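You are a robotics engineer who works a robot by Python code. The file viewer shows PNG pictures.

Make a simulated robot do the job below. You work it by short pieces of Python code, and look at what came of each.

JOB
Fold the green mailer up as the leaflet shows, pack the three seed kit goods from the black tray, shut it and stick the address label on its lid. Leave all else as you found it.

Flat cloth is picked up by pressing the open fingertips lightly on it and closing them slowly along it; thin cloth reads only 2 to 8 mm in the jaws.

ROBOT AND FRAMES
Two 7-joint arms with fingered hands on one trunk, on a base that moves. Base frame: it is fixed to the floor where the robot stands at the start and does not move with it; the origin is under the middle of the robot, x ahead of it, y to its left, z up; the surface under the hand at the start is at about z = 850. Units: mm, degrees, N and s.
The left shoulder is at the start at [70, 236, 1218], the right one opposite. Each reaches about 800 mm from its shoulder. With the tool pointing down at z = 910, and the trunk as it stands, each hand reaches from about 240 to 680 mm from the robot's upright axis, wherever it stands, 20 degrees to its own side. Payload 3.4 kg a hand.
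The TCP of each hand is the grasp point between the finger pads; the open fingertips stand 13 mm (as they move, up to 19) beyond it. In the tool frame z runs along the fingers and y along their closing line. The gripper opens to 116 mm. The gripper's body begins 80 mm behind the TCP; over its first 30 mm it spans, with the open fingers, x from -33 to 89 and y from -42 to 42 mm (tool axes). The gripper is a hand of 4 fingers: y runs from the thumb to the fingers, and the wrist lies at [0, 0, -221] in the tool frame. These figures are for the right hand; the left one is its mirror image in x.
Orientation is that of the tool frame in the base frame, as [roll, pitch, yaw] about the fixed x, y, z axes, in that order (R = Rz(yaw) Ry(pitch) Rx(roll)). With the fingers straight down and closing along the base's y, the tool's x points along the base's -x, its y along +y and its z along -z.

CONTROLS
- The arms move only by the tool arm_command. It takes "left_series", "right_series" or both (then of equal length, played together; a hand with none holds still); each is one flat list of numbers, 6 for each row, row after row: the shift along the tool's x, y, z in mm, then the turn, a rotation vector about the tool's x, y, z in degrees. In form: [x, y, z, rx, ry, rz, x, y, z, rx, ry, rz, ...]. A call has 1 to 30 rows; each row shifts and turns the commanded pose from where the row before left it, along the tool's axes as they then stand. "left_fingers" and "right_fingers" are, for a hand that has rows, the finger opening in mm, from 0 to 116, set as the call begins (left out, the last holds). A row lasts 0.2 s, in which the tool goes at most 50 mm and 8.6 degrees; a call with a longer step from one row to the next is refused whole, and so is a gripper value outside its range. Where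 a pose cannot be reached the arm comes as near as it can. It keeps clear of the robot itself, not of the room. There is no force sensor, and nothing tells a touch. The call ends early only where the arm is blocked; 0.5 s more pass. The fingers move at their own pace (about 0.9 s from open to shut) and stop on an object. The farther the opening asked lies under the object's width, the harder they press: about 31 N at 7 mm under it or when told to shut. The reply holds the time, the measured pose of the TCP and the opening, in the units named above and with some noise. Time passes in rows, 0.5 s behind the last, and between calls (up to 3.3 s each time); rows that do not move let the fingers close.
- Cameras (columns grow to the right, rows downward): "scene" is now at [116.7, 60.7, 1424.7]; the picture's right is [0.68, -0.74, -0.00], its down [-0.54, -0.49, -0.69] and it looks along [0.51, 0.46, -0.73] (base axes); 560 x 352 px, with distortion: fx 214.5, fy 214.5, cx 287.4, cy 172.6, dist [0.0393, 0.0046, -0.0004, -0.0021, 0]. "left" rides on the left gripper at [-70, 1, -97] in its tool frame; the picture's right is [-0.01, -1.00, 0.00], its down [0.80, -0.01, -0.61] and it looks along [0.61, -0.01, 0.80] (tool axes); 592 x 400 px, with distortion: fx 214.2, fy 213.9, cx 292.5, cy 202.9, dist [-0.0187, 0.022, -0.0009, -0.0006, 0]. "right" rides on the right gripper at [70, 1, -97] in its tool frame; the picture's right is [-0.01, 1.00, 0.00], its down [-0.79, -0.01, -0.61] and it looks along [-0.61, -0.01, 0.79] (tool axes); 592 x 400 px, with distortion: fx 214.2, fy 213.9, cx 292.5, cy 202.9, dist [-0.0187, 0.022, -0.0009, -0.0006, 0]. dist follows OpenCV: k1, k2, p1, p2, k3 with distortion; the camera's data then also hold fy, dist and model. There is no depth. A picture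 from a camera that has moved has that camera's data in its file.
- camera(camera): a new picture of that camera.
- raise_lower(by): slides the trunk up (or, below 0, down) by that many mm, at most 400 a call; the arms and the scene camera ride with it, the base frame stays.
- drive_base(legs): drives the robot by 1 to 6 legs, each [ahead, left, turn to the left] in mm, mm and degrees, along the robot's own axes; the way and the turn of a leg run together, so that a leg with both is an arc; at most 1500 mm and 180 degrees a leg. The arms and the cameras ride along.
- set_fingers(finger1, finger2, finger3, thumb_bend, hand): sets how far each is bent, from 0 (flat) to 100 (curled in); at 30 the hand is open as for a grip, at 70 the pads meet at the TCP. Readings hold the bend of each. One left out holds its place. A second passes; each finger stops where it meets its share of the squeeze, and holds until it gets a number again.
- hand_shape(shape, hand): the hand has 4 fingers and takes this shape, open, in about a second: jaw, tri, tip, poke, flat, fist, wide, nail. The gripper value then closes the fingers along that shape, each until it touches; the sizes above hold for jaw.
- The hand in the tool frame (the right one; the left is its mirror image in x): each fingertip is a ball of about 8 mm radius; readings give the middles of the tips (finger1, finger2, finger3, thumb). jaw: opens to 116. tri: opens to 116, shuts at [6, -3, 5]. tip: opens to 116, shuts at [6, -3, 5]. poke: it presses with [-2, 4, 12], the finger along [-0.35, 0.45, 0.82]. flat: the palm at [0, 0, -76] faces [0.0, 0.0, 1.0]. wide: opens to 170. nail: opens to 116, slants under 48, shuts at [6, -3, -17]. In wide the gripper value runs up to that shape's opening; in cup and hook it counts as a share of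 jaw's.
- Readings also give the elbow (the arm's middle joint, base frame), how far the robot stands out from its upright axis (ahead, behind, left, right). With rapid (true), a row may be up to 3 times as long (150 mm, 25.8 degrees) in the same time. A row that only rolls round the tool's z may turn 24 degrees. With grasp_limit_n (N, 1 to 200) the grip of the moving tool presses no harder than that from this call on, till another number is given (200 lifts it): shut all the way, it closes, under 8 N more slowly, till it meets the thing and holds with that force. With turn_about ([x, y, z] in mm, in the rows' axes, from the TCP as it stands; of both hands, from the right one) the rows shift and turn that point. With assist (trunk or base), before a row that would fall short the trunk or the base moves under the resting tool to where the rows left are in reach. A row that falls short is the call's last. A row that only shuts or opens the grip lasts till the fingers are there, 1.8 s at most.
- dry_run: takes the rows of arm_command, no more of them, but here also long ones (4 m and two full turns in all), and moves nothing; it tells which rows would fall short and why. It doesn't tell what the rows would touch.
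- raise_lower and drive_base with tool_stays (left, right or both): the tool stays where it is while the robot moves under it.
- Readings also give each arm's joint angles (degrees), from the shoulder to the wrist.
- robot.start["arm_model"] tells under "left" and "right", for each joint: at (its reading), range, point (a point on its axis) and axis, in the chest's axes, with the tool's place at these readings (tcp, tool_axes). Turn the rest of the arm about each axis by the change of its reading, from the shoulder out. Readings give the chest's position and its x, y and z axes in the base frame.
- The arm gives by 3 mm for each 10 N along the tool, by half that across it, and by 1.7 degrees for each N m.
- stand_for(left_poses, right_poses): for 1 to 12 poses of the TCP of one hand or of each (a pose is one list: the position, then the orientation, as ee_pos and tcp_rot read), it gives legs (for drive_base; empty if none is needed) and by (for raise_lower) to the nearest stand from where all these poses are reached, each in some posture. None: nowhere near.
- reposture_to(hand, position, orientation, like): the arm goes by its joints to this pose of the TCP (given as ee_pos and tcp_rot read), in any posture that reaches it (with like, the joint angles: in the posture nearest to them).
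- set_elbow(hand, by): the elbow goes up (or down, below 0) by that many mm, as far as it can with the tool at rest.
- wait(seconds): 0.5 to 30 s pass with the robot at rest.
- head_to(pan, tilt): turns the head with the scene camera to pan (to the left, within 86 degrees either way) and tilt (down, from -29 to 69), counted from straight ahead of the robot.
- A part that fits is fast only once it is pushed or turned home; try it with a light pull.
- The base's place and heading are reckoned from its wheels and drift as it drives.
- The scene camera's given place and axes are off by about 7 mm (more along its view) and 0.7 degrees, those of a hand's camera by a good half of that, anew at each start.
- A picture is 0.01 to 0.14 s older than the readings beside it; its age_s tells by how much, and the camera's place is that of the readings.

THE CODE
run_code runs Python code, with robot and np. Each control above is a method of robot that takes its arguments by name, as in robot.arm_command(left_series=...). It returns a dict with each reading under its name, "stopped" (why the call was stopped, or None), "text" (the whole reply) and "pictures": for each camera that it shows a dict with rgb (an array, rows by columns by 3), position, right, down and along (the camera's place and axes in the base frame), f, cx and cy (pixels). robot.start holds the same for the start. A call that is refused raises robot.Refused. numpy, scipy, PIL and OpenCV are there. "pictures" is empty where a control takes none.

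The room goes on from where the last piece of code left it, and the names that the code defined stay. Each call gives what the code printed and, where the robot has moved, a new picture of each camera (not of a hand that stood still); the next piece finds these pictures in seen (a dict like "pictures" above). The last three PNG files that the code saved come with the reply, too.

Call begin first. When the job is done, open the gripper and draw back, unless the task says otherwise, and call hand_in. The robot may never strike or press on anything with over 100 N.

Request:
begin()

```text
The code runs in /workdir/runs/start0.
clock: 0.0
left_ee_pos: [351.8, 368.8, 1113.1]
left_tcp_rot: [180.0, 0.0, 180.0]
left_gripper_width: 115.7
left_shape: jaw
left_bend: [30.0, 30.0, 30.0, 30.0]
left_fingertips: [[-19.1, 65.8, 5.5], [18.5, 66.8, 4.4], [18.7, -65.2, 4.1], [-19.1, -66.2, 4.9]]
left_joint angles: [14.6, 100.4, 3.6, 122.5, -71.5, 99.7, -56.9]
left_elbow: [86.5, 502.8, 1277.3]
right_ee_pos: [486.1, 81.5, 1049.8]
right_tcp_rot: [-180.0, -0.1, 179.9]
right_gripper_width: 115.7
right_shape: jaw
right_bend: [30.0, 30.0, 30.0, 30.0]
right_fingertips: [[19.4, 66.3, 5.7], [-19.8, 66.0, 4.7], [-18.5, -66.7, 5.6], [18.9, -65.8, 5.1]]
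right_joint angles: [74.7, -11.0, -55.4, 63.0, 56.8, -114.0, -28.1]
right_elbow: [328.4, -160.2, 1164.0]
trunk travel left (down, up): [-725.0, 215.0]
robot x, y, heading: [-2.2, -1.0, -0.3]
stands out: [534.0, 263.0, 577.0, 296.0]
chest position: [3.9, 1.4, 1217.8]
chest axes: [[1.0, 0.0, -0.0024], [0.0, 1.0, -0.0019], [0.0024, 0.0019, 1.0]]
head pan, tilt: [42.5, 46.3]
at 0 s; pictures: scene, right, left
```

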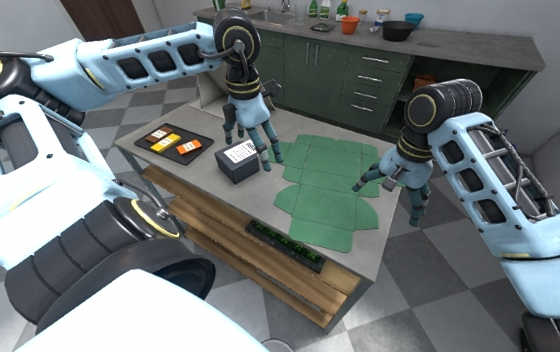

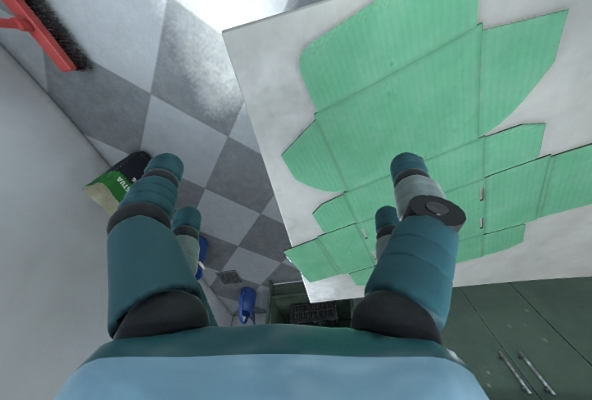

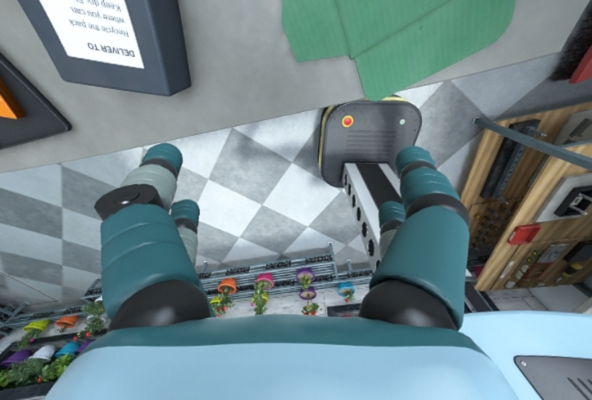

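```python
import numpy as np, cv2, json
from PIL import Image
s=robot.start
print(s.keys())
for k,v in s.items():
    if k not in('pictures','text'):
        print(k,v)
for k,p in s['pictures'].items():
    print(k,{a:(b if a!='rgb' else b.shape) for a,b in p.items()})
im=Image.fromarray(s['pictures']['scene']['rgb']).resize((1680,1056),Image.LANCZOS); im.save('a.png')
```

```text
dict_keys(['stopped', 'text', 'clock', 'left_ee_pos', 'left_tcp_rot', 'left_gripper_width', 'left_shape', 'left_bend', 'left_fingertips', 'left_joint angles', 'left_elbow', 'right_ee_pos', 'right_tcp_rot', 'right_gripper_width', 'right_shape', 'right_bend', 'right_fingertips', 'right_joint angles', 'right_elbow', 'trunk travel left (down, up)', 'robot x, y, heading', 'stands out', 'chest position', 'chest axes', 'head pan, tilt', 'pictures', 'arm_model'])
stopped None
clock 0.0
left_ee_pos [351.8, 368.8, 1113.1]
left_tcp_rot [180.0, 0.0, 180.0]
left_gripper_width 115.7
left_shape jaw
left_bend [30.0, 30.0, 30.0, 30.0]
left_fingertips [[-19.1, 65.8, 5.5], [18.5, 66.8, 4.4], [18.7, -65.2, 4.1], [-19.1, -66.2, 4.9]]
left_joint angles [14.6, 100.4, 3.6, 122.5, -71.5, 99.7, -56.9]
left_elbow [86.5, 502.8, 1277.3]
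right_ee_pos [486.1, 81.5, 1049.8]
right_tcp_rot [-180.0, -0.1, 179.9]
right_gripper_width 115.7
right_shape jaw
right_bend [30.0, 30.0, 30.0, 30.0]
right_fingertips [[19.4, 66.3, 5.7], [-19.8, 66.0, 4.7], [-18.5, -66.7, 5.6], [18.9, -65.8, 5.1]]
right_joint angles [74.7, -11.0, -55.4, 63.0, 56.8, -114.0, -28.1]
right_elbow [328.4, -160.2, 1164.0]
trunk travel left (down, up) [-725.0, 215.0]
robot x, y, heading [-2.2, -1.0, -0.3]
stands out [534.0, 263.0, 577.0, 296.0]
chest position [3.9, 1.4, 1217.8]
chest axes [[1.0, 0.0, -0.0024], [0.0, 1.0, -0.0019], [0.0024, 0.0019, 1.0]]
head pan, tilt [42.5, 46.3]
arm_model {'left': {'at': [14.64, 100.37, 3.6, 122.49, -71.49, 99.73, -56.94], 'range': [[-66.0, 170.0], [-23.0, 147.0], [-147.0, 147.0], [2.0, 144.0], [-164.0, 164.0], [-115.0, 115.0], [-172.0, 172.0]], 'point': [[67.1, 166.9, 0.6], [67.1, 233.8, 0.7], [63.3, 314.5, 15.1], [81.7, 502.4, 57.8], [175.4, 473.8, 83.4], [345.8, 362.7, 118.6], [346.0, 362.8, 63.6]], 'axis': [[0.0, -1.0, -0.0019], [0.9669, -0.0005, 0.255], [0.0459, -0.9834, -0.1758], [0.311, 0.1813, -0.933], [-0.8254, 0.5382, -0.1705], [0.5455, 0.8381, 0.0044], [-0.0037, -0.0029, 1.0]], 'slides': [False, False, False, False, False, False, False], 'tcp': [346.6, 363.3, -102.8], 'tool_axes': [[-1.0, 0.0, -0.0037], [0.0, 1.0, 0.0029], [0.0037, 0.0029, -1.0]]}, 'right': {'at': [74.66, -11.01, -55.38, 62.96, 56.79, -113.97, -28.07], 'range': [[-66.0, 170.0], [-23.0, 147.0], [-147.0, 147.0], [2.0, 144.0], [-164.0, 164.0], [-115.0, 115.0], [-172.0, 172.0]], 'point': [[67.1, -171.5, -0.1], [67.1, -238.4, -0.2], [144.8, -222.6, -21.3], [326.1, -162.8, -53.5], [391.9, -90.2, -28.0], [480.2, 76.0, 56.5], [480.4, 76.1, 1.5]], 'axis': [[0.0, -1.0, -0.0019], [-0.2622, 0.0018, -0.965], [0.9472, 0.1915, -0.257], [0.3205, -0.559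, 0.7647], [0.4281, 0.8056, 0.4095], [0.8825, -0.4702, 0.0025], [0.0038, 0.0019, -1.0]], 'slides': [False, False, False, False, False, False, False], 'tcp': [481.1, 76.5, -164.9], 'tool_axes': [[-1.0, -0.0004, -0.0038], [-0.0004, 1.0, 0.0019], [0.0038, 0.0019, -1.0]]}}
scene {'position': array([ 116.7,   60.7, 1424.7]), 'right': array([ 6.753e-01, -7.375e-01, -2.000e-04]), 'down': array([-0.5352, -0.4898, -0.6883]), 'along': array([ 0.5075,  0.4649, -0.7255]), 'f': 214.5, 'cx': 287.4, 'cy': 172.6, 'fy': 214.5, 'dist': array([ 0.0393,  0.0046, -0.0004, -0.0021,  0.    ]), 'model': 'radial', 'age_s': 0.034, 'rgb': (352, 560, 3)}
right {'position': array([ 416. ,   82.6, 1148.4]), 'right': array([ 0.0089,  1.    , -0.0024]), 'down': array([ 0.7949, -0.0056,  0.6066]), 'along': array([ 0.6066, -0.0073, -0.795 ]), 'f': 214.2, 'cx': 292.5, 'cy': 202.9, 'fy': 213.9, 'dist': array([-0.0187,  0.022 , -0.0009, -0.0006,  0.    ]), 'model': 'radial', 'age_s': 0.03, 'rgb': (400, 592, 3)}
left {'position': array([ 421.4,  368.4, 1208.4]), 'right': array([ 0.0084, -1.    ,  0.0012]), 'down': array([-0.7947, -0.0058,  0.6069]), 'along': array([-0.6069, -0.006 , -0.7947]), 'f': 214.2, 'cx': 292.5, 'cy': 202.9, 'fy': 213.9, 'dist': array([-0.0187,  0.022 , -0.0009, -0.0006,  0.    ]), 'model': 'radial', 'age_s': 0.024, 'rgb': (400, 592, 3)}
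at 0 s; pictures: a.png
```

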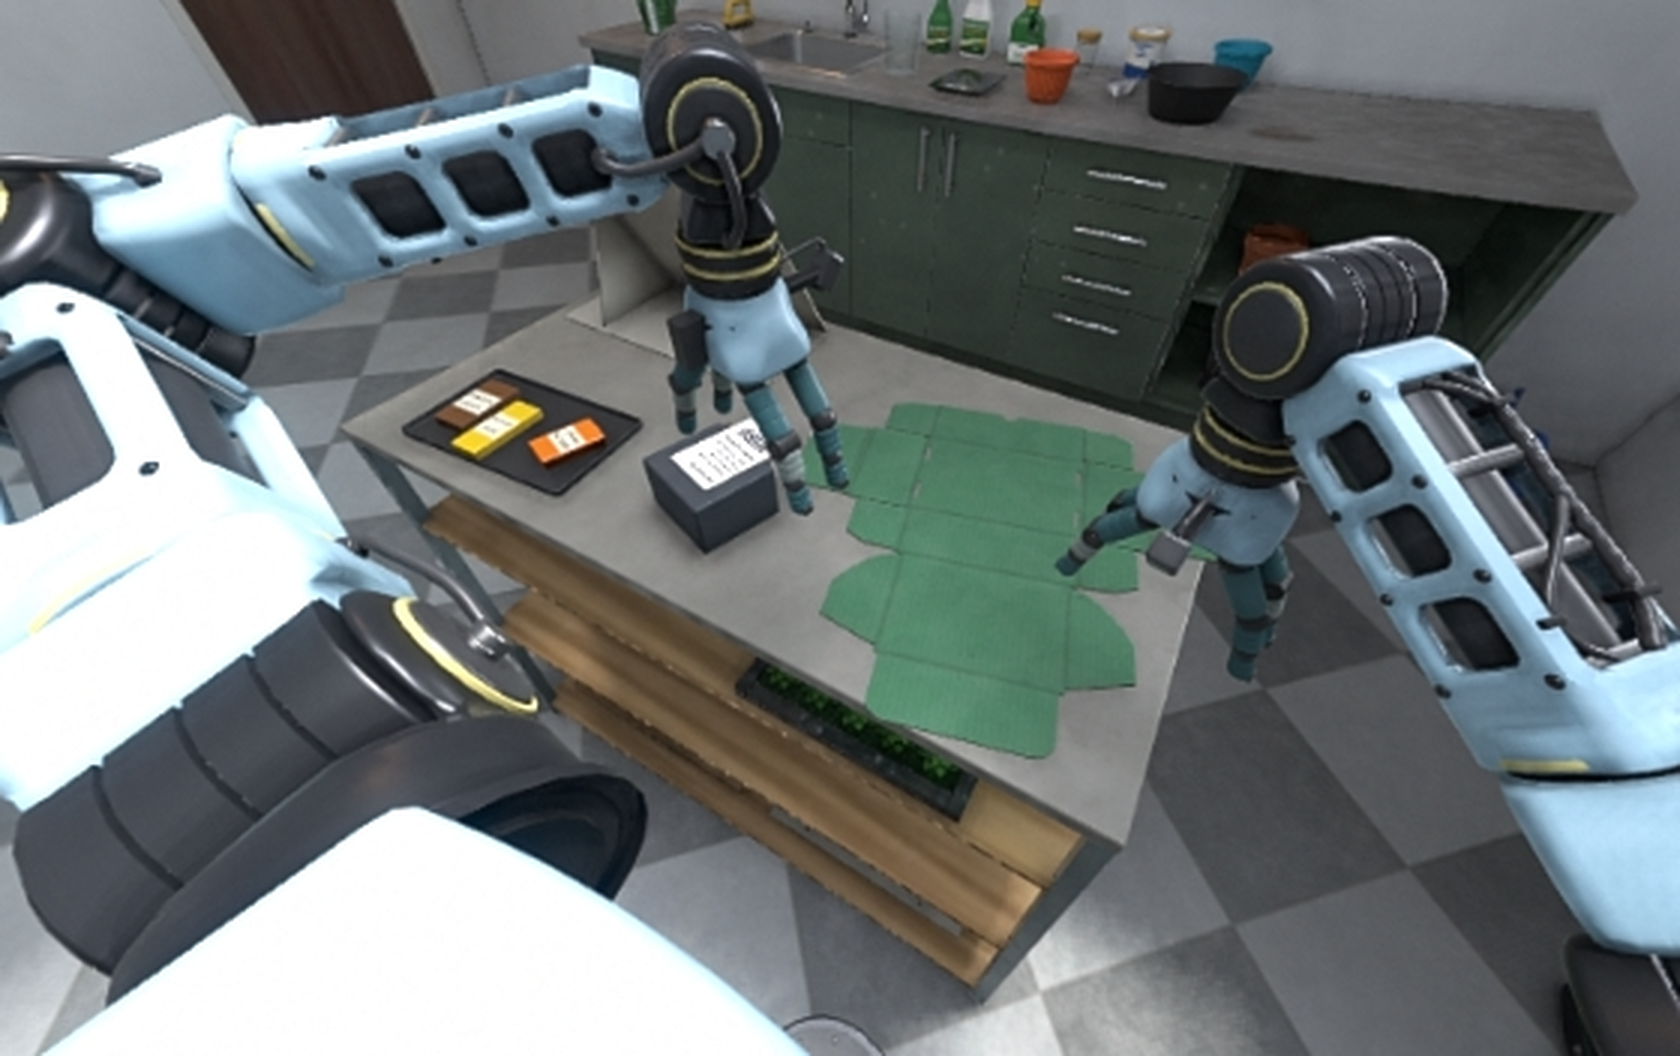

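```python
from scipy.spatial.transform import Rotation as Rot, Slerp
np.set_printoptions(precision=1,suppress=True,linewidth=160)
def Kd(p):
    return np.array([[p['f'],0,p['cx']],[0,p['fy'],p['cy']],[0,0,1.]]),np.array(p['dist'],float)
def Rc(p):
    return np.stack([p['right'],p['down'],p['along']],1)
def ray(p,uv):
    K,d=Kd(p); n=cv2.undistortPoints(np.array(uv,float).reshape(-1,1,2),K,d).reshape(-1,2)
    r=np.c_[n,np.ones(len(n))]@Rc(p).T
    return r/np.linalg.norm(r,axis=1,keepdims=True)
def bp(p,uv,z=850):
    r=ray(p,uv); t=(z-p['position'][2])/r[:,2]
    return p['position']+r*t[:,None]
def proj(p,P):
    P=np.array(P,float).reshape(-1,3)
    c=(P-p['position'])@Rc(p)
    x=c[:,0]/c[:,2]; y=c[:,1]/c[:,2]; k1,k2,p1,p2,k3=p['dist']
    r2=x*x+y*y; f=1+k1*r2+k2*r2**2+k3*r2**3
    xd=x*f+2*p1*x*y+p2*(r2+2*x*x); yd=y*f+p1*(r2+2*y*y)+2*p2*x*y
    uv=np.c_[p['f']*xd+p['cx'],p['fy']*yd+p['cy']]
    uv[(c[:,2]<=0)|(r2>4.5)]=-1000
    return uv
def ortho(p,xr,yr,z=850,s=1.0,grid=50,fn=None):
    # up = +x, left = +y
    xs=np.arange(xr[1],xr[0],-1/s); ys=np.arange(yr[1],yr[0],-1/s)
    X,Y=np.meshgrid(xs,ys,indexing='ij')
    uv=proj(p,np.c_[X.ravel(),Y.ravel(),np.full(X.size,z)]).astype(np.float32)
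    im=cv2.remap(p['rgb'],uv[:,0].reshape(X.shape),uv[:,1].reshape(X.shape),cv2.INTER_CUBIC)
    im=np.ascontiguousarray(im)
    if grid:
        for x in range(int(np.ceil(xr[0]/grid))*grid,int(xr[1]),grid):
            r=int((xr[1]-x)*s); cv2.line(im,(0,r),(12,r),(255,255,0),1); cv2.putText(im,str(x),(14,r+4),0,0.4,(255,255,0),1)
            for y in range(int(np.ceil(yr[0]/grid))*grid,int(yr[1]),grid):
                c=int((yr[1]-y)*s); cv2.drawMarker(im,(c,r),(255,0,0),cv2.MARKER_CROSS,5,1)
        for y in range(int(np.ceil(yr[0]/grid))*grid,int(yr[1]),grid):
            c=int((yr[1]-y)*s); cv2.putText(im,str(y),(c-12,12),0,0.4,(255,255,0),1)
    if fn: Image.fromarray(im).save(fn)
    return im
def up(p,fn,box=None,k=3):
    im=Image.fromarray(p['rgb'] if isinstance(p,dict) else p)
    if box: im=im.crop(box)
    im.resize((int(im.width*k),int(im.height*k)),Image.LANCZOS).save(fn)
S0=robot.start['pictures']
ortho(S0['scene'],(0,1000),(-200,1100),fn='a.png');ortho(S0['right'],(150,900),(-150,600),s=1.3,fn='b.png');
```

```text
at 0 s; pictures: a.png, b.png
```

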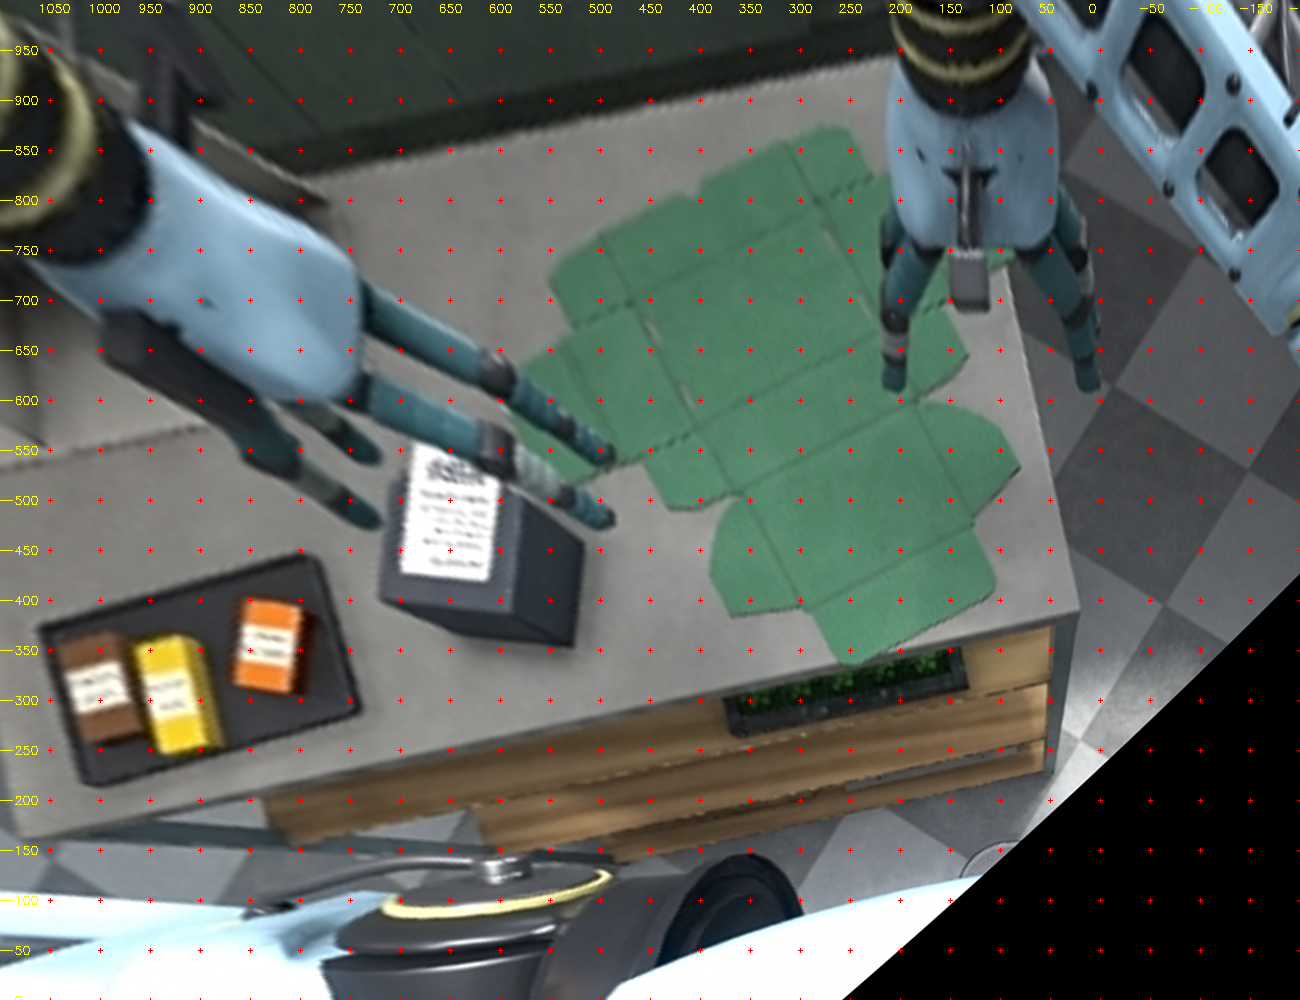

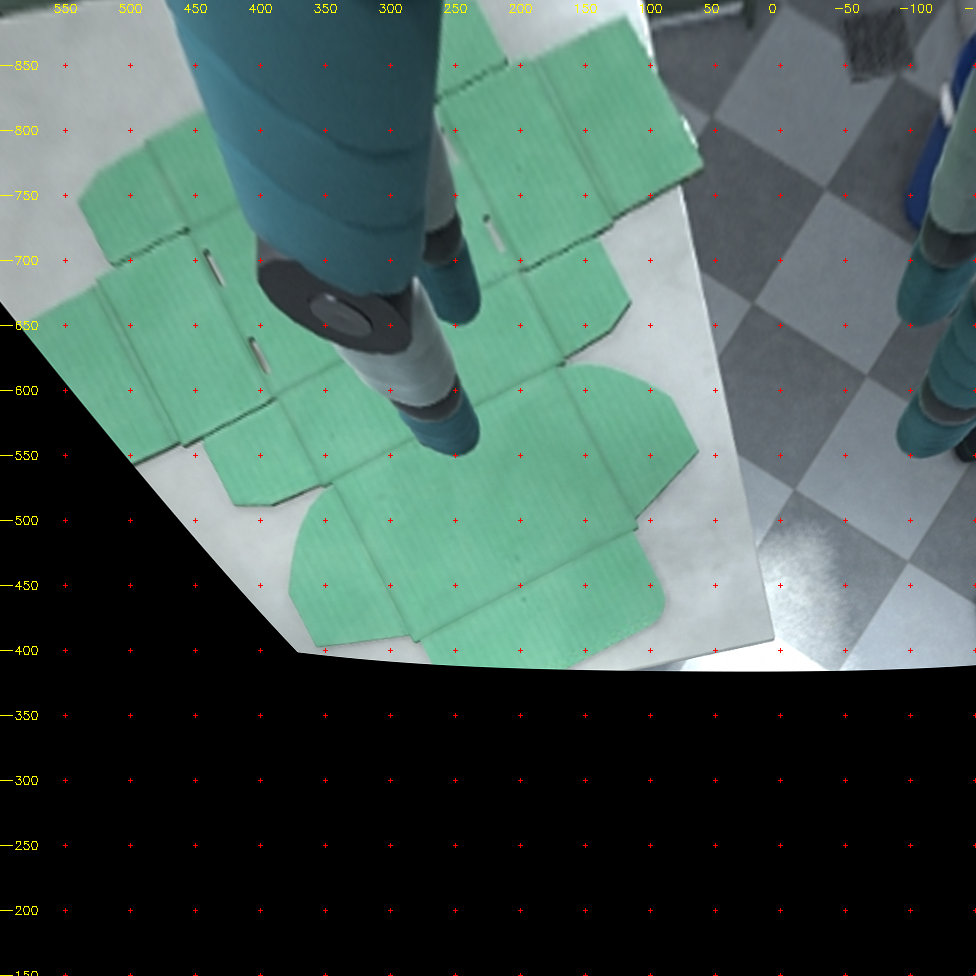

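```python
ST={}
def upd(r):
    global LAST
    LAST=r
    for k,v in r.items():
        if k not in('pictures','text'): ST[k]=v
    if r.get('stopped'): print('STOPPED:',r['stopped'])
    return r
upd(robot.start)
def pose(h):
    return np.array(ST[h+'_ee_pos'],float),Rot.from_euler('xyz',ST[h+'_tcp_rot'],degrees=True).as_matrix()
def eul(R): return Rot.from_matrix(R).as_euler('xyz',degrees=True)
def Rz(a): return Rot.from_euler('z',a,degrees=True).as_matrix()
def Rax(ax,a):
    ax=np.array(ax,float); return Rot.from_rotvec(ax/np.linalg.norm(ax)*np.radians(a)).as_matrix()
def interp(p0,R0,p1,R1,step=40,ang=8,n=None):
    rv=Rot.from_matrix(R0.T@R1).as_rotvec()
    if n is None: n=max(1,int(np.ceil(max(np.linalg.norm(p1-p0)/step,np.degrees(np.linalg.norm(rv))/ang))))
    return [(p0+(p1-p0)*i/n,R0@Rot.from_rotvec(rv*i/n).as_matrix()) for i in range(1,n+1)]
def rows(p0,R0,poses):
    out=[]
    for p,R in poses:
        out+=list(R0.T@(p-p0))+list(np.degrees(Rot.from_matrix(R0.T@R).as_rotvec()))
        p0,R0=p,R
    return [float(x) for x in out]
def show(keys=('ee_pos','tcp_rot','gripper_width','joint angles')):
    for h in('left','right'):
        print(h,*[ST[h+'_'+k] for k in keys])
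    print('base',ST['robot x, y, heading'],'chest',ST['chest position'],'t',ST['clock'])
p,R=pose('left')
R1=Rz(-130)@R
ps=interp(p,R,p+np.array([0,0,30]),R1)
print(robot.dry_run(left_series=rows(p,R,ps))['text'])
R1=Rz(-90)@R
ps=interp(p,R,p+np.array([0,0,30]),R1)
print(robot.dry_run(left_series=rows(p,R,ps))['text'])
r=upd(robot.head_to(pan=55,tilt=30)); print(r['text'])
up(r['pictures']['scene'],'a.png')
```

```text
left hand would fall short: row 16, 17 (row 16: joint 7 at its end (1 is at the shoulder); short by 1.0 mm and 5.0 degrees; another posture of the arm reaches the last pose; with assist the robot looks for a place from which the rows are in reach)
left fingertips at the last pose, as now bent (base frame): [[389.0, 310.0, 1139.0], [413.0, 339.0, 1139.0], [312.0, 424.0, 1139.0], [288.0, 394.0, 1139.0]]
every row is in reach
left fingertips at the last pose, as now bent (base frame): [[416.0, 348.0, 1138.0], [416.0, 386.0, 1138.0], [284.0, 386.0, 1138.0], [284.0, 348.0, 1138.0]]
clock: 1.2
left_ee_pos: [351.9, 368.4, 1113.3]
left_tcp_rot: [-179.9, 0.0, 180.0]
left_gripper_width: 115.7
left_shape: jaw
left_bend: [30.0, 30.0, 30.0, 30.0]
left_fingertips: [[-19.1, 65.8, 5.5], [18.5, 66.8, 4.4], [18.7, -65.2, 4.1], [-19.1, -66.2, 4.9]]
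left_joint angles: [14.2, 100.6, 4.0, 122.4, -71.3, 99.6, -57.0]
left_elbow: [85.0, 503.2, 1276.5]
right_ee_pos: [486.0, 81.4, 1050.1]
right_tcp_rot: [-179.9, -0.1, 179.9]
right_gripper_width: 115.7
right_shape: jaw
right_bend: [30.0, 30.0, 30.0, 30.0]
right_fingertips: [[19.4, 66.3, 5.7], [-19.8, 66.0, 4.7], [-18.5, -66.7, 5.6], [18.9, -65.8, 5.1]]
right_joint angles: [74.7, -11.1, -55.4, 62.9, 56.8, -114.1, -28.1]
right_elbow: [327.5, -160.3, 1167.5]
trunk travel left (down, up): [-725.0, 215.0]
robot x, y, heading: [-2.2, -1.0, -0.3]
stands out: [534.0, 263.0, 577.0, 296.0]
chest position: [3.9, 1.4, 1217.8]
chest axes: [[1.0, 0.0, -0.0024], [0.0, 1.0, -0.0019], [0.0024, 0.0019, 1.0]]
head pan, tilt: [55.0, 30.0]
Traceback (most recent call last):
  File "code3", line 39, in <module>
    up(r['pictures']['scene'],'a.png')
       ~~~~~~~~~~~~~^^^^^^^^^
KeyError: 'scene'
at 1 s; pictures: scene
```

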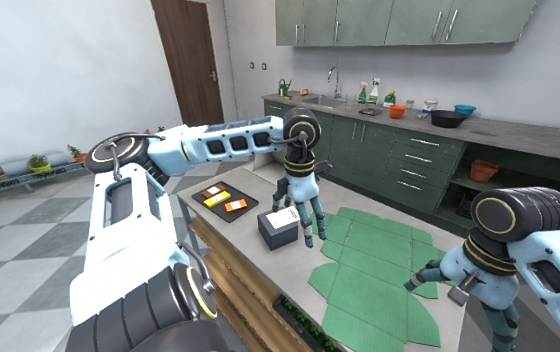

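```python
def cam(c):
    r=robot.camera(camera=c); return r['pictures'][c]
def play(L=None,R=None,lf=None,rf=None,**kw):
    # L,R: lists of (p,R) absolute poses, start from measured pose
    n=max(len(L or []),len(R or []))
    if L is not None: L=list(L)+[L[-1]]*(n-len(L))
    if R is not None: R=list(R)+[R[-1]]*(n-len(R))
    prev={h:pose(h) for h in('left','right')}
    for i in range(0,n,30):
        a=dict(kw)
        for h,S,f in(('left',L,lf),('right',R,rf)):
            if S is not None:
                a[h+'_series']=rows(*prev[h],S[i:i+30]); prev[h]=S[min(i+29,n-1)]
                if f is not None: a[h+'_fingers']=f
        r=upd(robot.arm_command(**a))
        if r['stopped']: break
    return r
def go(h,p1,R1=None,f=None,step=40,ang=8,**kw):
    p0,R0=pose(h)
    if R1 is None: R1=R0
    ps=interp(p0,R0,np.array(p1,float),R1,step,ang)
    r=play(L=ps,lf=f,**kw) if h=='left' else play(R=ps,rf=f,**kw)
    p,R=pose(h)
    print(h,'at',p,'err',p-p1,'rot err',np.degrees(Rot.from_matrix(R@R1.T).as_rotvec()),'w',ST[h+'_gripper_width'])
    return r
p,R=pose('left')
R1=Rz(-110)@R
r=go('left',p+[0,60,30],R1)
print(r['text'], r['pictures'].keys())
up(cam('left'),'a.png',k=2.5)
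```

```text
left at [ 350.7  425.6 1140.7] err [-1.2 -2.8 -2.6] rot err [0.1 0.1 3.7] w 115.7
clock: 5.4
left_ee_pos: [350.7, 425.6, 1140.7]
left_tcp_rot: [-179.8, -0.1, 73.7]
left_gripper_width: 115.7
left_shape: jaw
left_bend: [30.0, 30.0, 30.0, 30.0]
left_fingertips: [[-19.1, 65.8, 5.5], [18.5, 66.8, 4.4], [18.7, -65.2, 4.1], [-19.1, -66.2, 4.9]]
left_joint angles: [40.7, 94.4, -15.0, 113.5, -76.1, 112.1, -172.3]
left_elbow: [83.6, 509.3, 1245.6]
left hand out of reach, approached as far as the arm can: row 14 (row 14: joint 7 at its end (1 is at the shoulder); short by 2.0 mm and 4.0 degrees)
right_ee_pos: [486.0, 81.4, 1050.2]
right_tcp_rot: [-179.9, -0.1, 179.9]
right_gripper_width: 115.7
right_shape: jaw
right_bend: [30.0, 30.0, 30.0, 30.0]
right_fingertips: [[19.4, 66.3, 5.7], [-19.8, 66.0, 4.7], [-18.5, -66.7, 5.6], [18.9, -65.8, 5.1]]
right_joint angles: [75.0, -11.1, -55.2, 62.8, 56.9, -114.3, -28.1]
right_elbow: [330.5, -159.0, 1163.1]
left joints allow a turn about the tool's z of: [0.0, -350.0]
trunk travel left (down, up): [-725.0, 215.0]
robot x, y, heading: [-2.2, -1.0, -0.3]
stands out: [534.0, 263.0, 575.0, 295.0]
chest position: [2.7, 2.6, 1216.1]
chest axes: [[1.0, 0.0, -0.0024], [0.0, 1.0, -0.0021], [0.0024, 0.0021, 1.0]]
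head pan, tilt: [55.1, 30.0] dict_keys([])
at 5 s; pictures: scene, left, a.png
```

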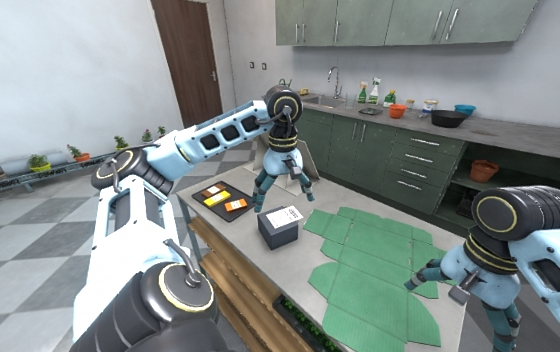

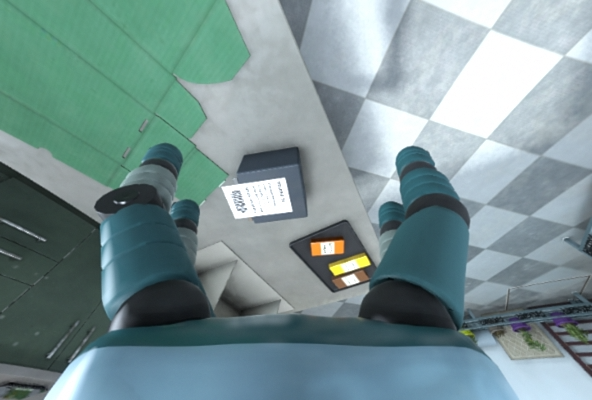

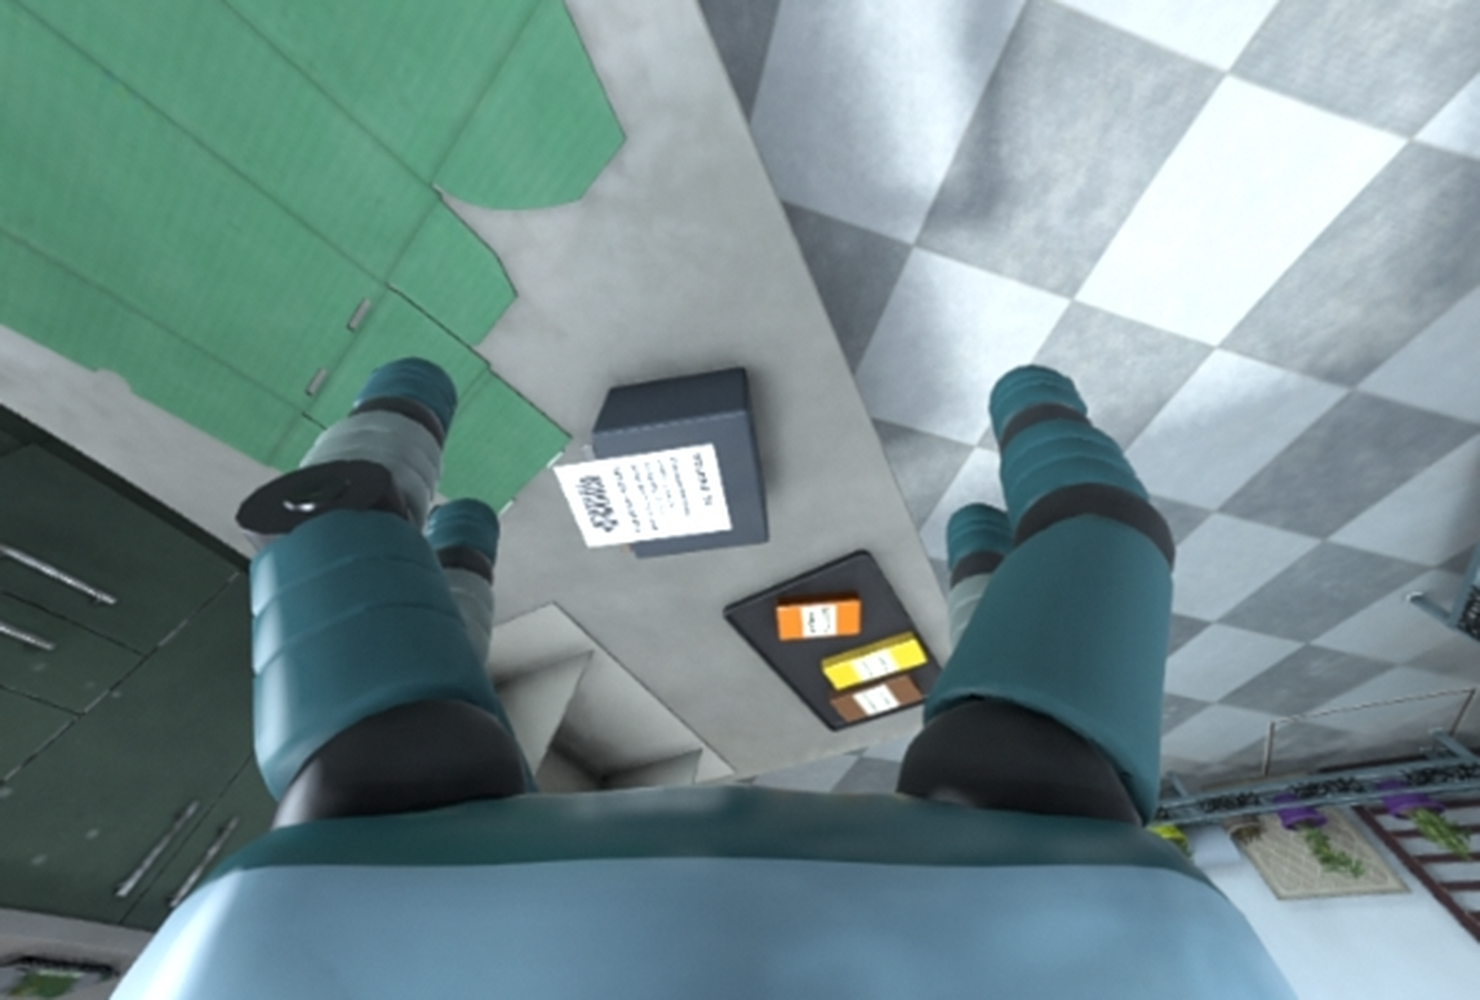

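```python
PAN={}
for pan,tilt in[(20,35),(-15,40),(-60,40),(86,35)]:
    upd(robot.head_to(pan=pan,tilt=tilt)); PAN[pan]=cam('scene')
ims=[PAN[k]['rgb'] for k in PAN]
up(np.vstack([np.hstack(ims[:2]),np.hstack(ims[2:])]),'a.png',k=1.6)
ortho(PAN[-15],(-500,2800),(-2000,2000),z=0,s=0.3,grid=250,fn='b.png');
```

```text
at 12 s; pictures: scene, a.png, b.png
```

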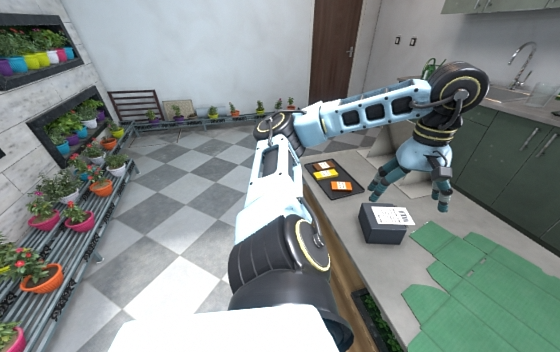

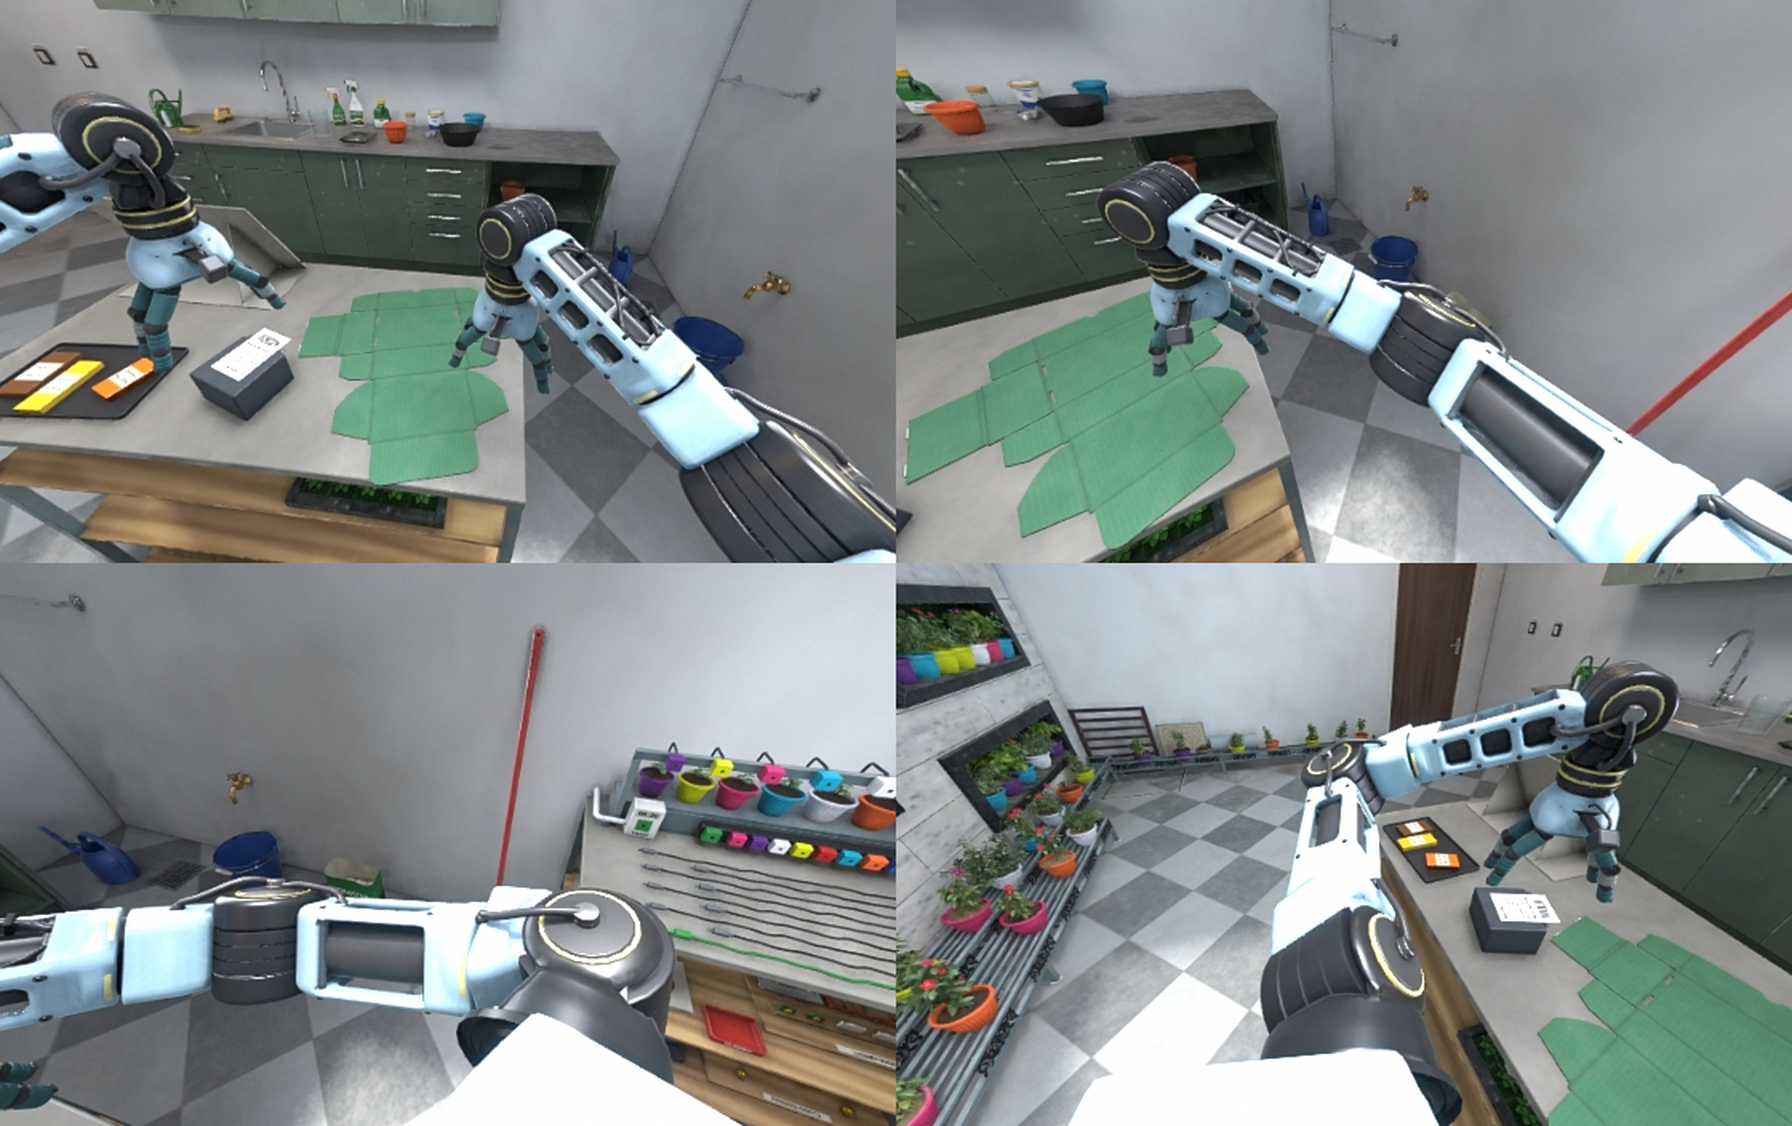

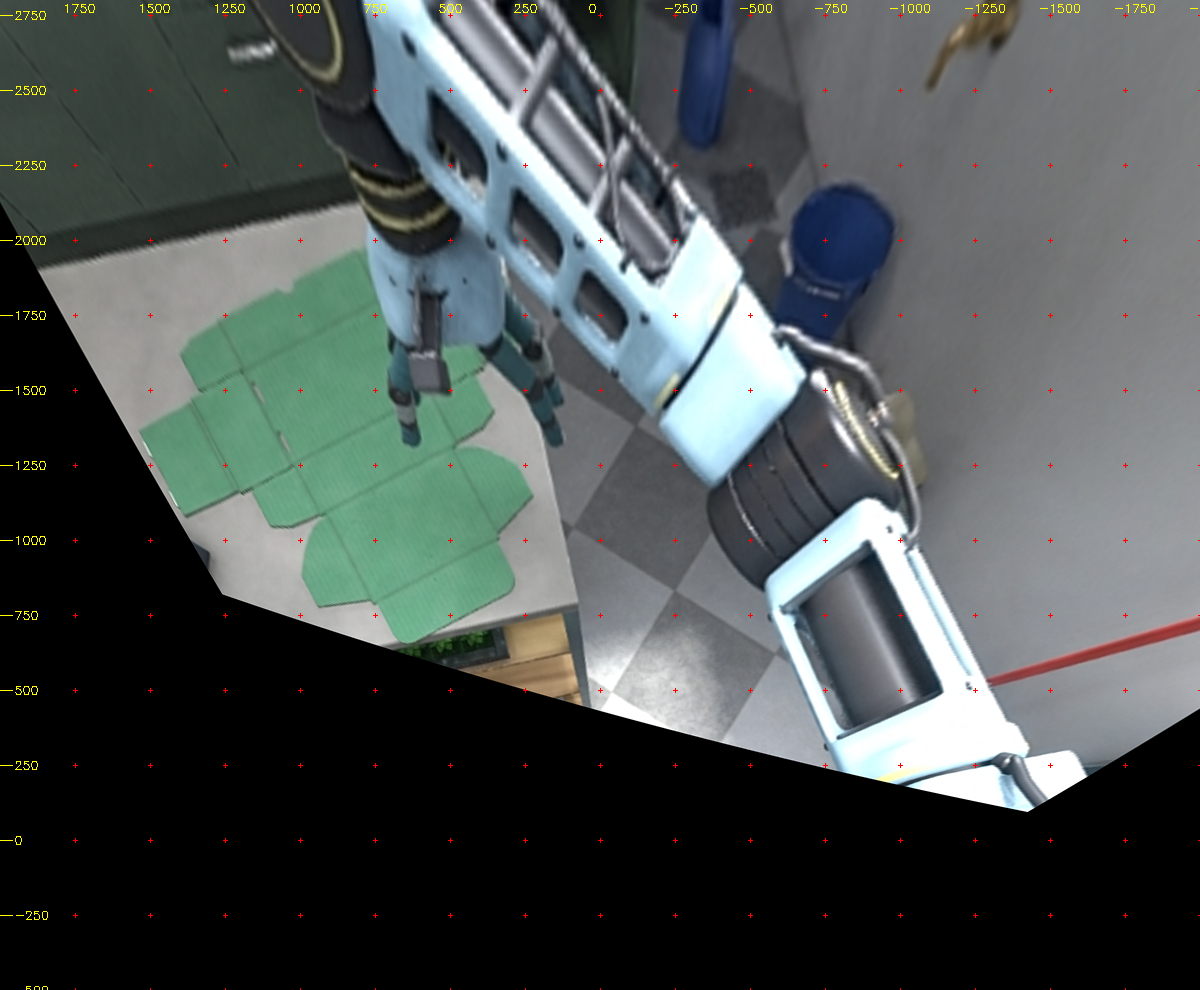

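```python
RD_R=Rot.from_euler('xyz',[180,0,180],degrees=True).as_matrix()
RD_L=Rot.from_euler('xyz',[180,0,0],degrees=True).as_matrix()
go('right',[380,-250,1130],RD_R)
p,R=pose('left')
ps=[]
pt=np.array([380,250,1130.])
n=36
a0=eul(R)[2]
for i in range(1,n+1):
    ps.append((p+(pt-p)*i/n,Rot.from_euler('xyz',[180,0,a0+(360-a0)*i/n],degrees=True).as_matrix()))
r=play(L=ps); show(); print(r['text'][-700:])
upd(robot.head_to(pan=60,tilt=40));
```

```text
right at [ 379.7 -252.3 1130.8] err [-0.3 -2.3  0.8] rot err [ 0.  -0.1  0.1] w 115.7
left [382.0, 250.1, 1132.3] [179.9, 0.0, 0.1] 115.7 [90.2, 65.6, -65.3, 121.1, -76.5, 110.9, 148.1]
right [378.8, -253.5, 1131.0] [180.0, 0.1, -179.9] 115.7 [95.3, 67.3, -70.9, 122.0, 104.8, -108.9, -32.6]
base [-2.2, -1.0, -0.3] chest [2.0, -0.1, 1226.2] t 25.4
1238.9]
right_ee_pos: [378.8, -253.5, 1131.0]
right_tcp_rot: [180.0, 0.1, -179.9]
right_gripper_width: 115.7
right_shape: jaw
right_bend: [30.0, 30.0, 30.0, 30.0]
right_fingertips: [[19.4, 66.3, 5.7], [-19.8, 66.0, 4.7], [-18.5, -66.7, 5.6], [18.9, -65.8, 5.1]]
right_joint angles: [95.3, 67.3, -70.9, 122.0, 104.8, -108.9, -32.6]
right_elbow: [200.1, -476.1, 1247.3]
left joints allow a turn about the tool's z of: [320.0, -20.0]
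trunk travel left (down, up): [-730.0, 210.0]
robot x, y, heading: [-2.2, -1.0, -0.3]
stands out: [431.0, 263.0, 545.0, 547.0]
chest position: [2.0, -0.1, 1226.2]
chest axes: [[1.0, 0.0, -0.0022], [0.0, 1.0, -0.0001], [0.0022, 0.0001, 1.0]]
head pan, tilt: [86.0, 35.0]
at 27 s; pictures: scene, right, left
```

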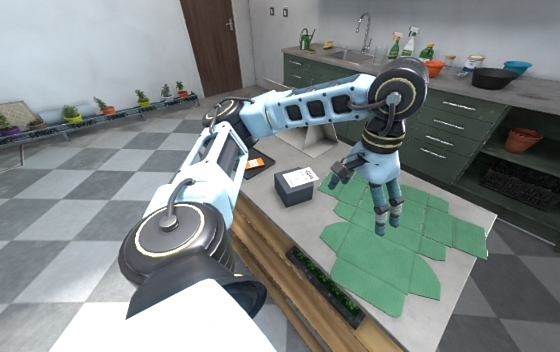

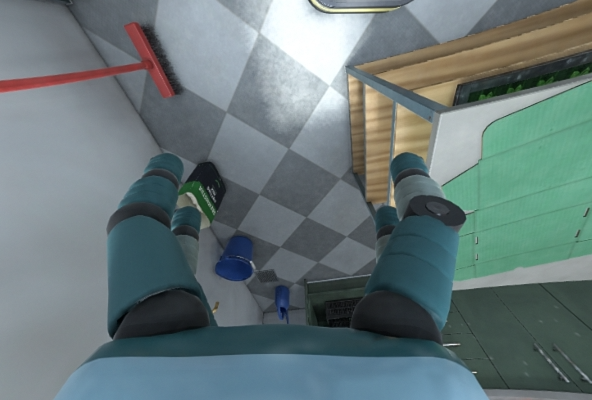

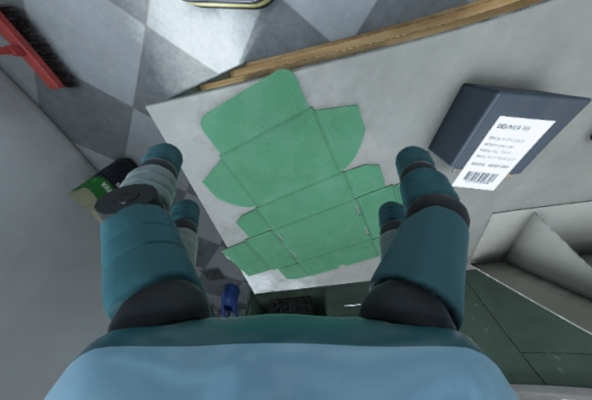

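```python
r=upd(robot.drive_base(legs=[[-40,0,0],[0,0,12.5],[0,900,0]])); show()
upd(robot.head_to(pan=50,tilt=35));p=cam('scene'); up(p,'a.png',k=2)
```

```text
left [88.0, 1212.8, 1131.0] [179.8, 0.1, 12.2] 115.7 [90.2, 65.5, -65.3, 121.1, -76.6, 110.9, 148.2]
right [190.7, 721.8, 1130.5] [-179.8, 0.1, -167.8] 115.7 [95.3, 67.3, -70.9, 122.0, 104.8, -108.9, -32.6]
base [-229.6, 886.7, 12.1] chest [-231.3, 888.3, 1225.3] t 32.8
at 34 s; pictures: scene, right, left, a.png
```

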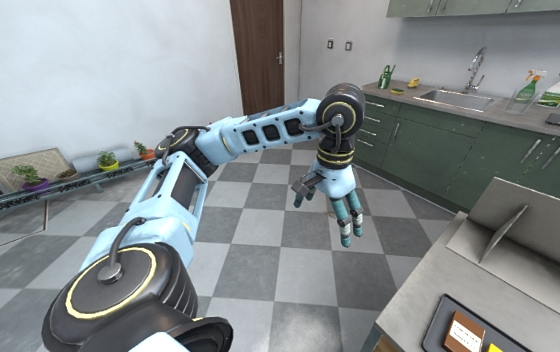

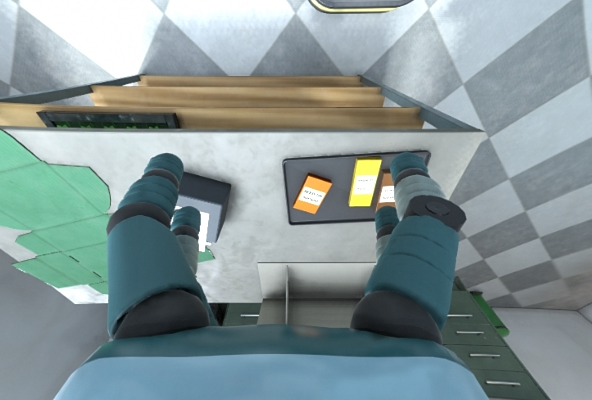

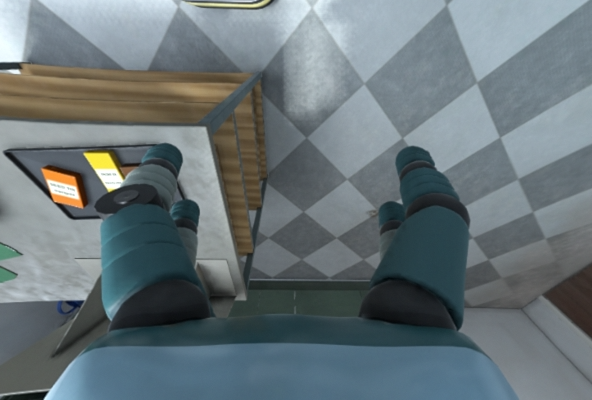

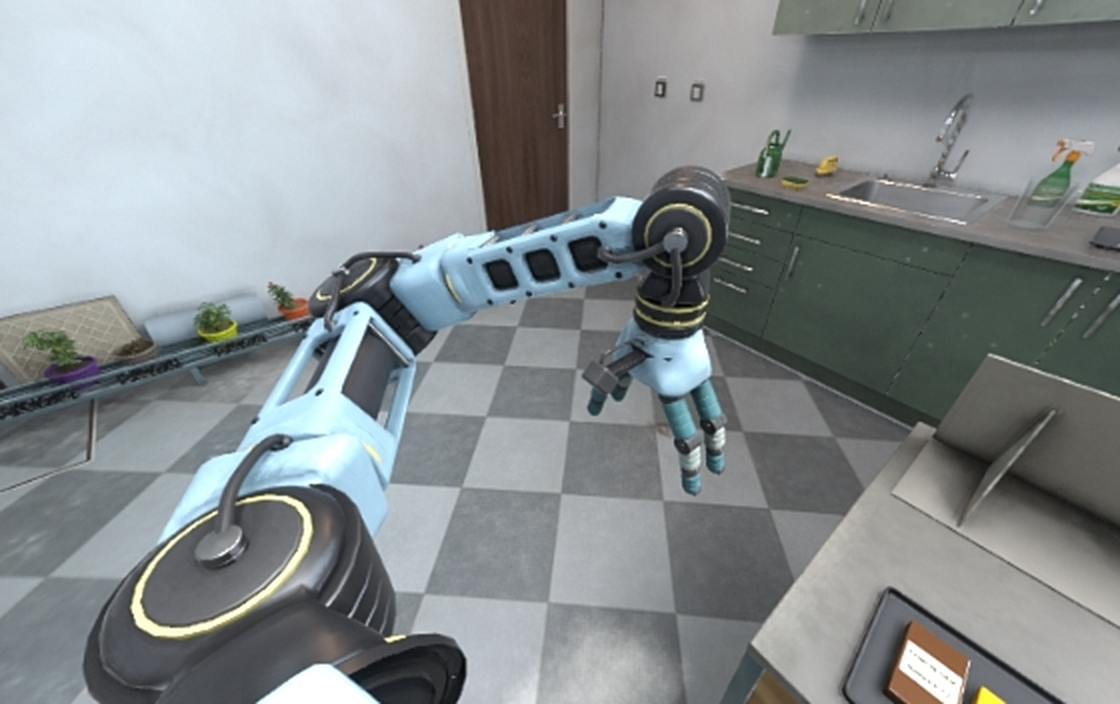

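```python
def uv_(P): 
    P=np.atleast_2d(P); return P@Rz(12.3)
p=seen['scene']
print('counter foot',uv_(bp(p,[[355,163],[400,182],[450,208]],0)))
print('table corners',uv_(bp(p,[[375,322],[459,211]],850)))
pl=seen['left']; 
print('counter foot',uv_(bp(pl,[[260,281],[360,280]],0)))
def tri(obs):
    A=np.zeros((3,3));b=np.zeros(3)
    for p,uv in obs:
        d=ray(p,[uv])[0]; M=np.eye(3)-np.outer(d,d); A+=M; b+=M@p['position']
    X=np.linalg.solve(A,b)
    return X,[proj(p,X)[0]-np.array(uv) for p,uv in obs]
print(tri([(p,[495,177]),(pl,[55,355])]))
print(uv_([-229.6,886.7,0]))
```

```text
counter foot [[2183.  2179.5    0. ]
 [2230.1 1631.2    0. ]
 [2193.4 1143.1    0. ]]
table corners [[ 382.9 1024.2  850. ]
 [ 959.8 1024.9  850. ]]
counter foot [[2211.3  846.3    0. ]
 [2189.1 1851.     0. ]]
(array([ 273. , 1067.9, 1201.7]), [array([-11.4,  25.3]), array([-34.7,  86.6])])
[[-35.4 915.3   0. ]]
at 34 s; pictures: none, as the robot has not moved
```

```python
upd(robot.raise_lower(by=80))
r=upd(robot.drive_base(legs=[[0,720,0],[1450,0,0],[100,0,0],[0,0,-180]])); show()
upd(robot.head_to(pan=45,tilt=35));p=cam('scene'); up(p,'a.png',k=2)
```

```text
left [788.1, 1588.4, 1211.7] [-179.9, 0.0, -167.8] 115.7 [90.8, 65.4, -65.6, 120.9, -76.2, 111.2, 148.2]
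right [684.8, 2080.0, 1210.6] [179.9, 0.1, 12.2] 115.7 [95.7, 67.1, -70.9, 121.7, 105.2, -109.1, -32.5]
base [1108.6, 1910.9, -168.1] chest [1106.5, 1913.0, 1303.4] t 56.0
at 57 s; pictures: scene, right, left, a.png
```

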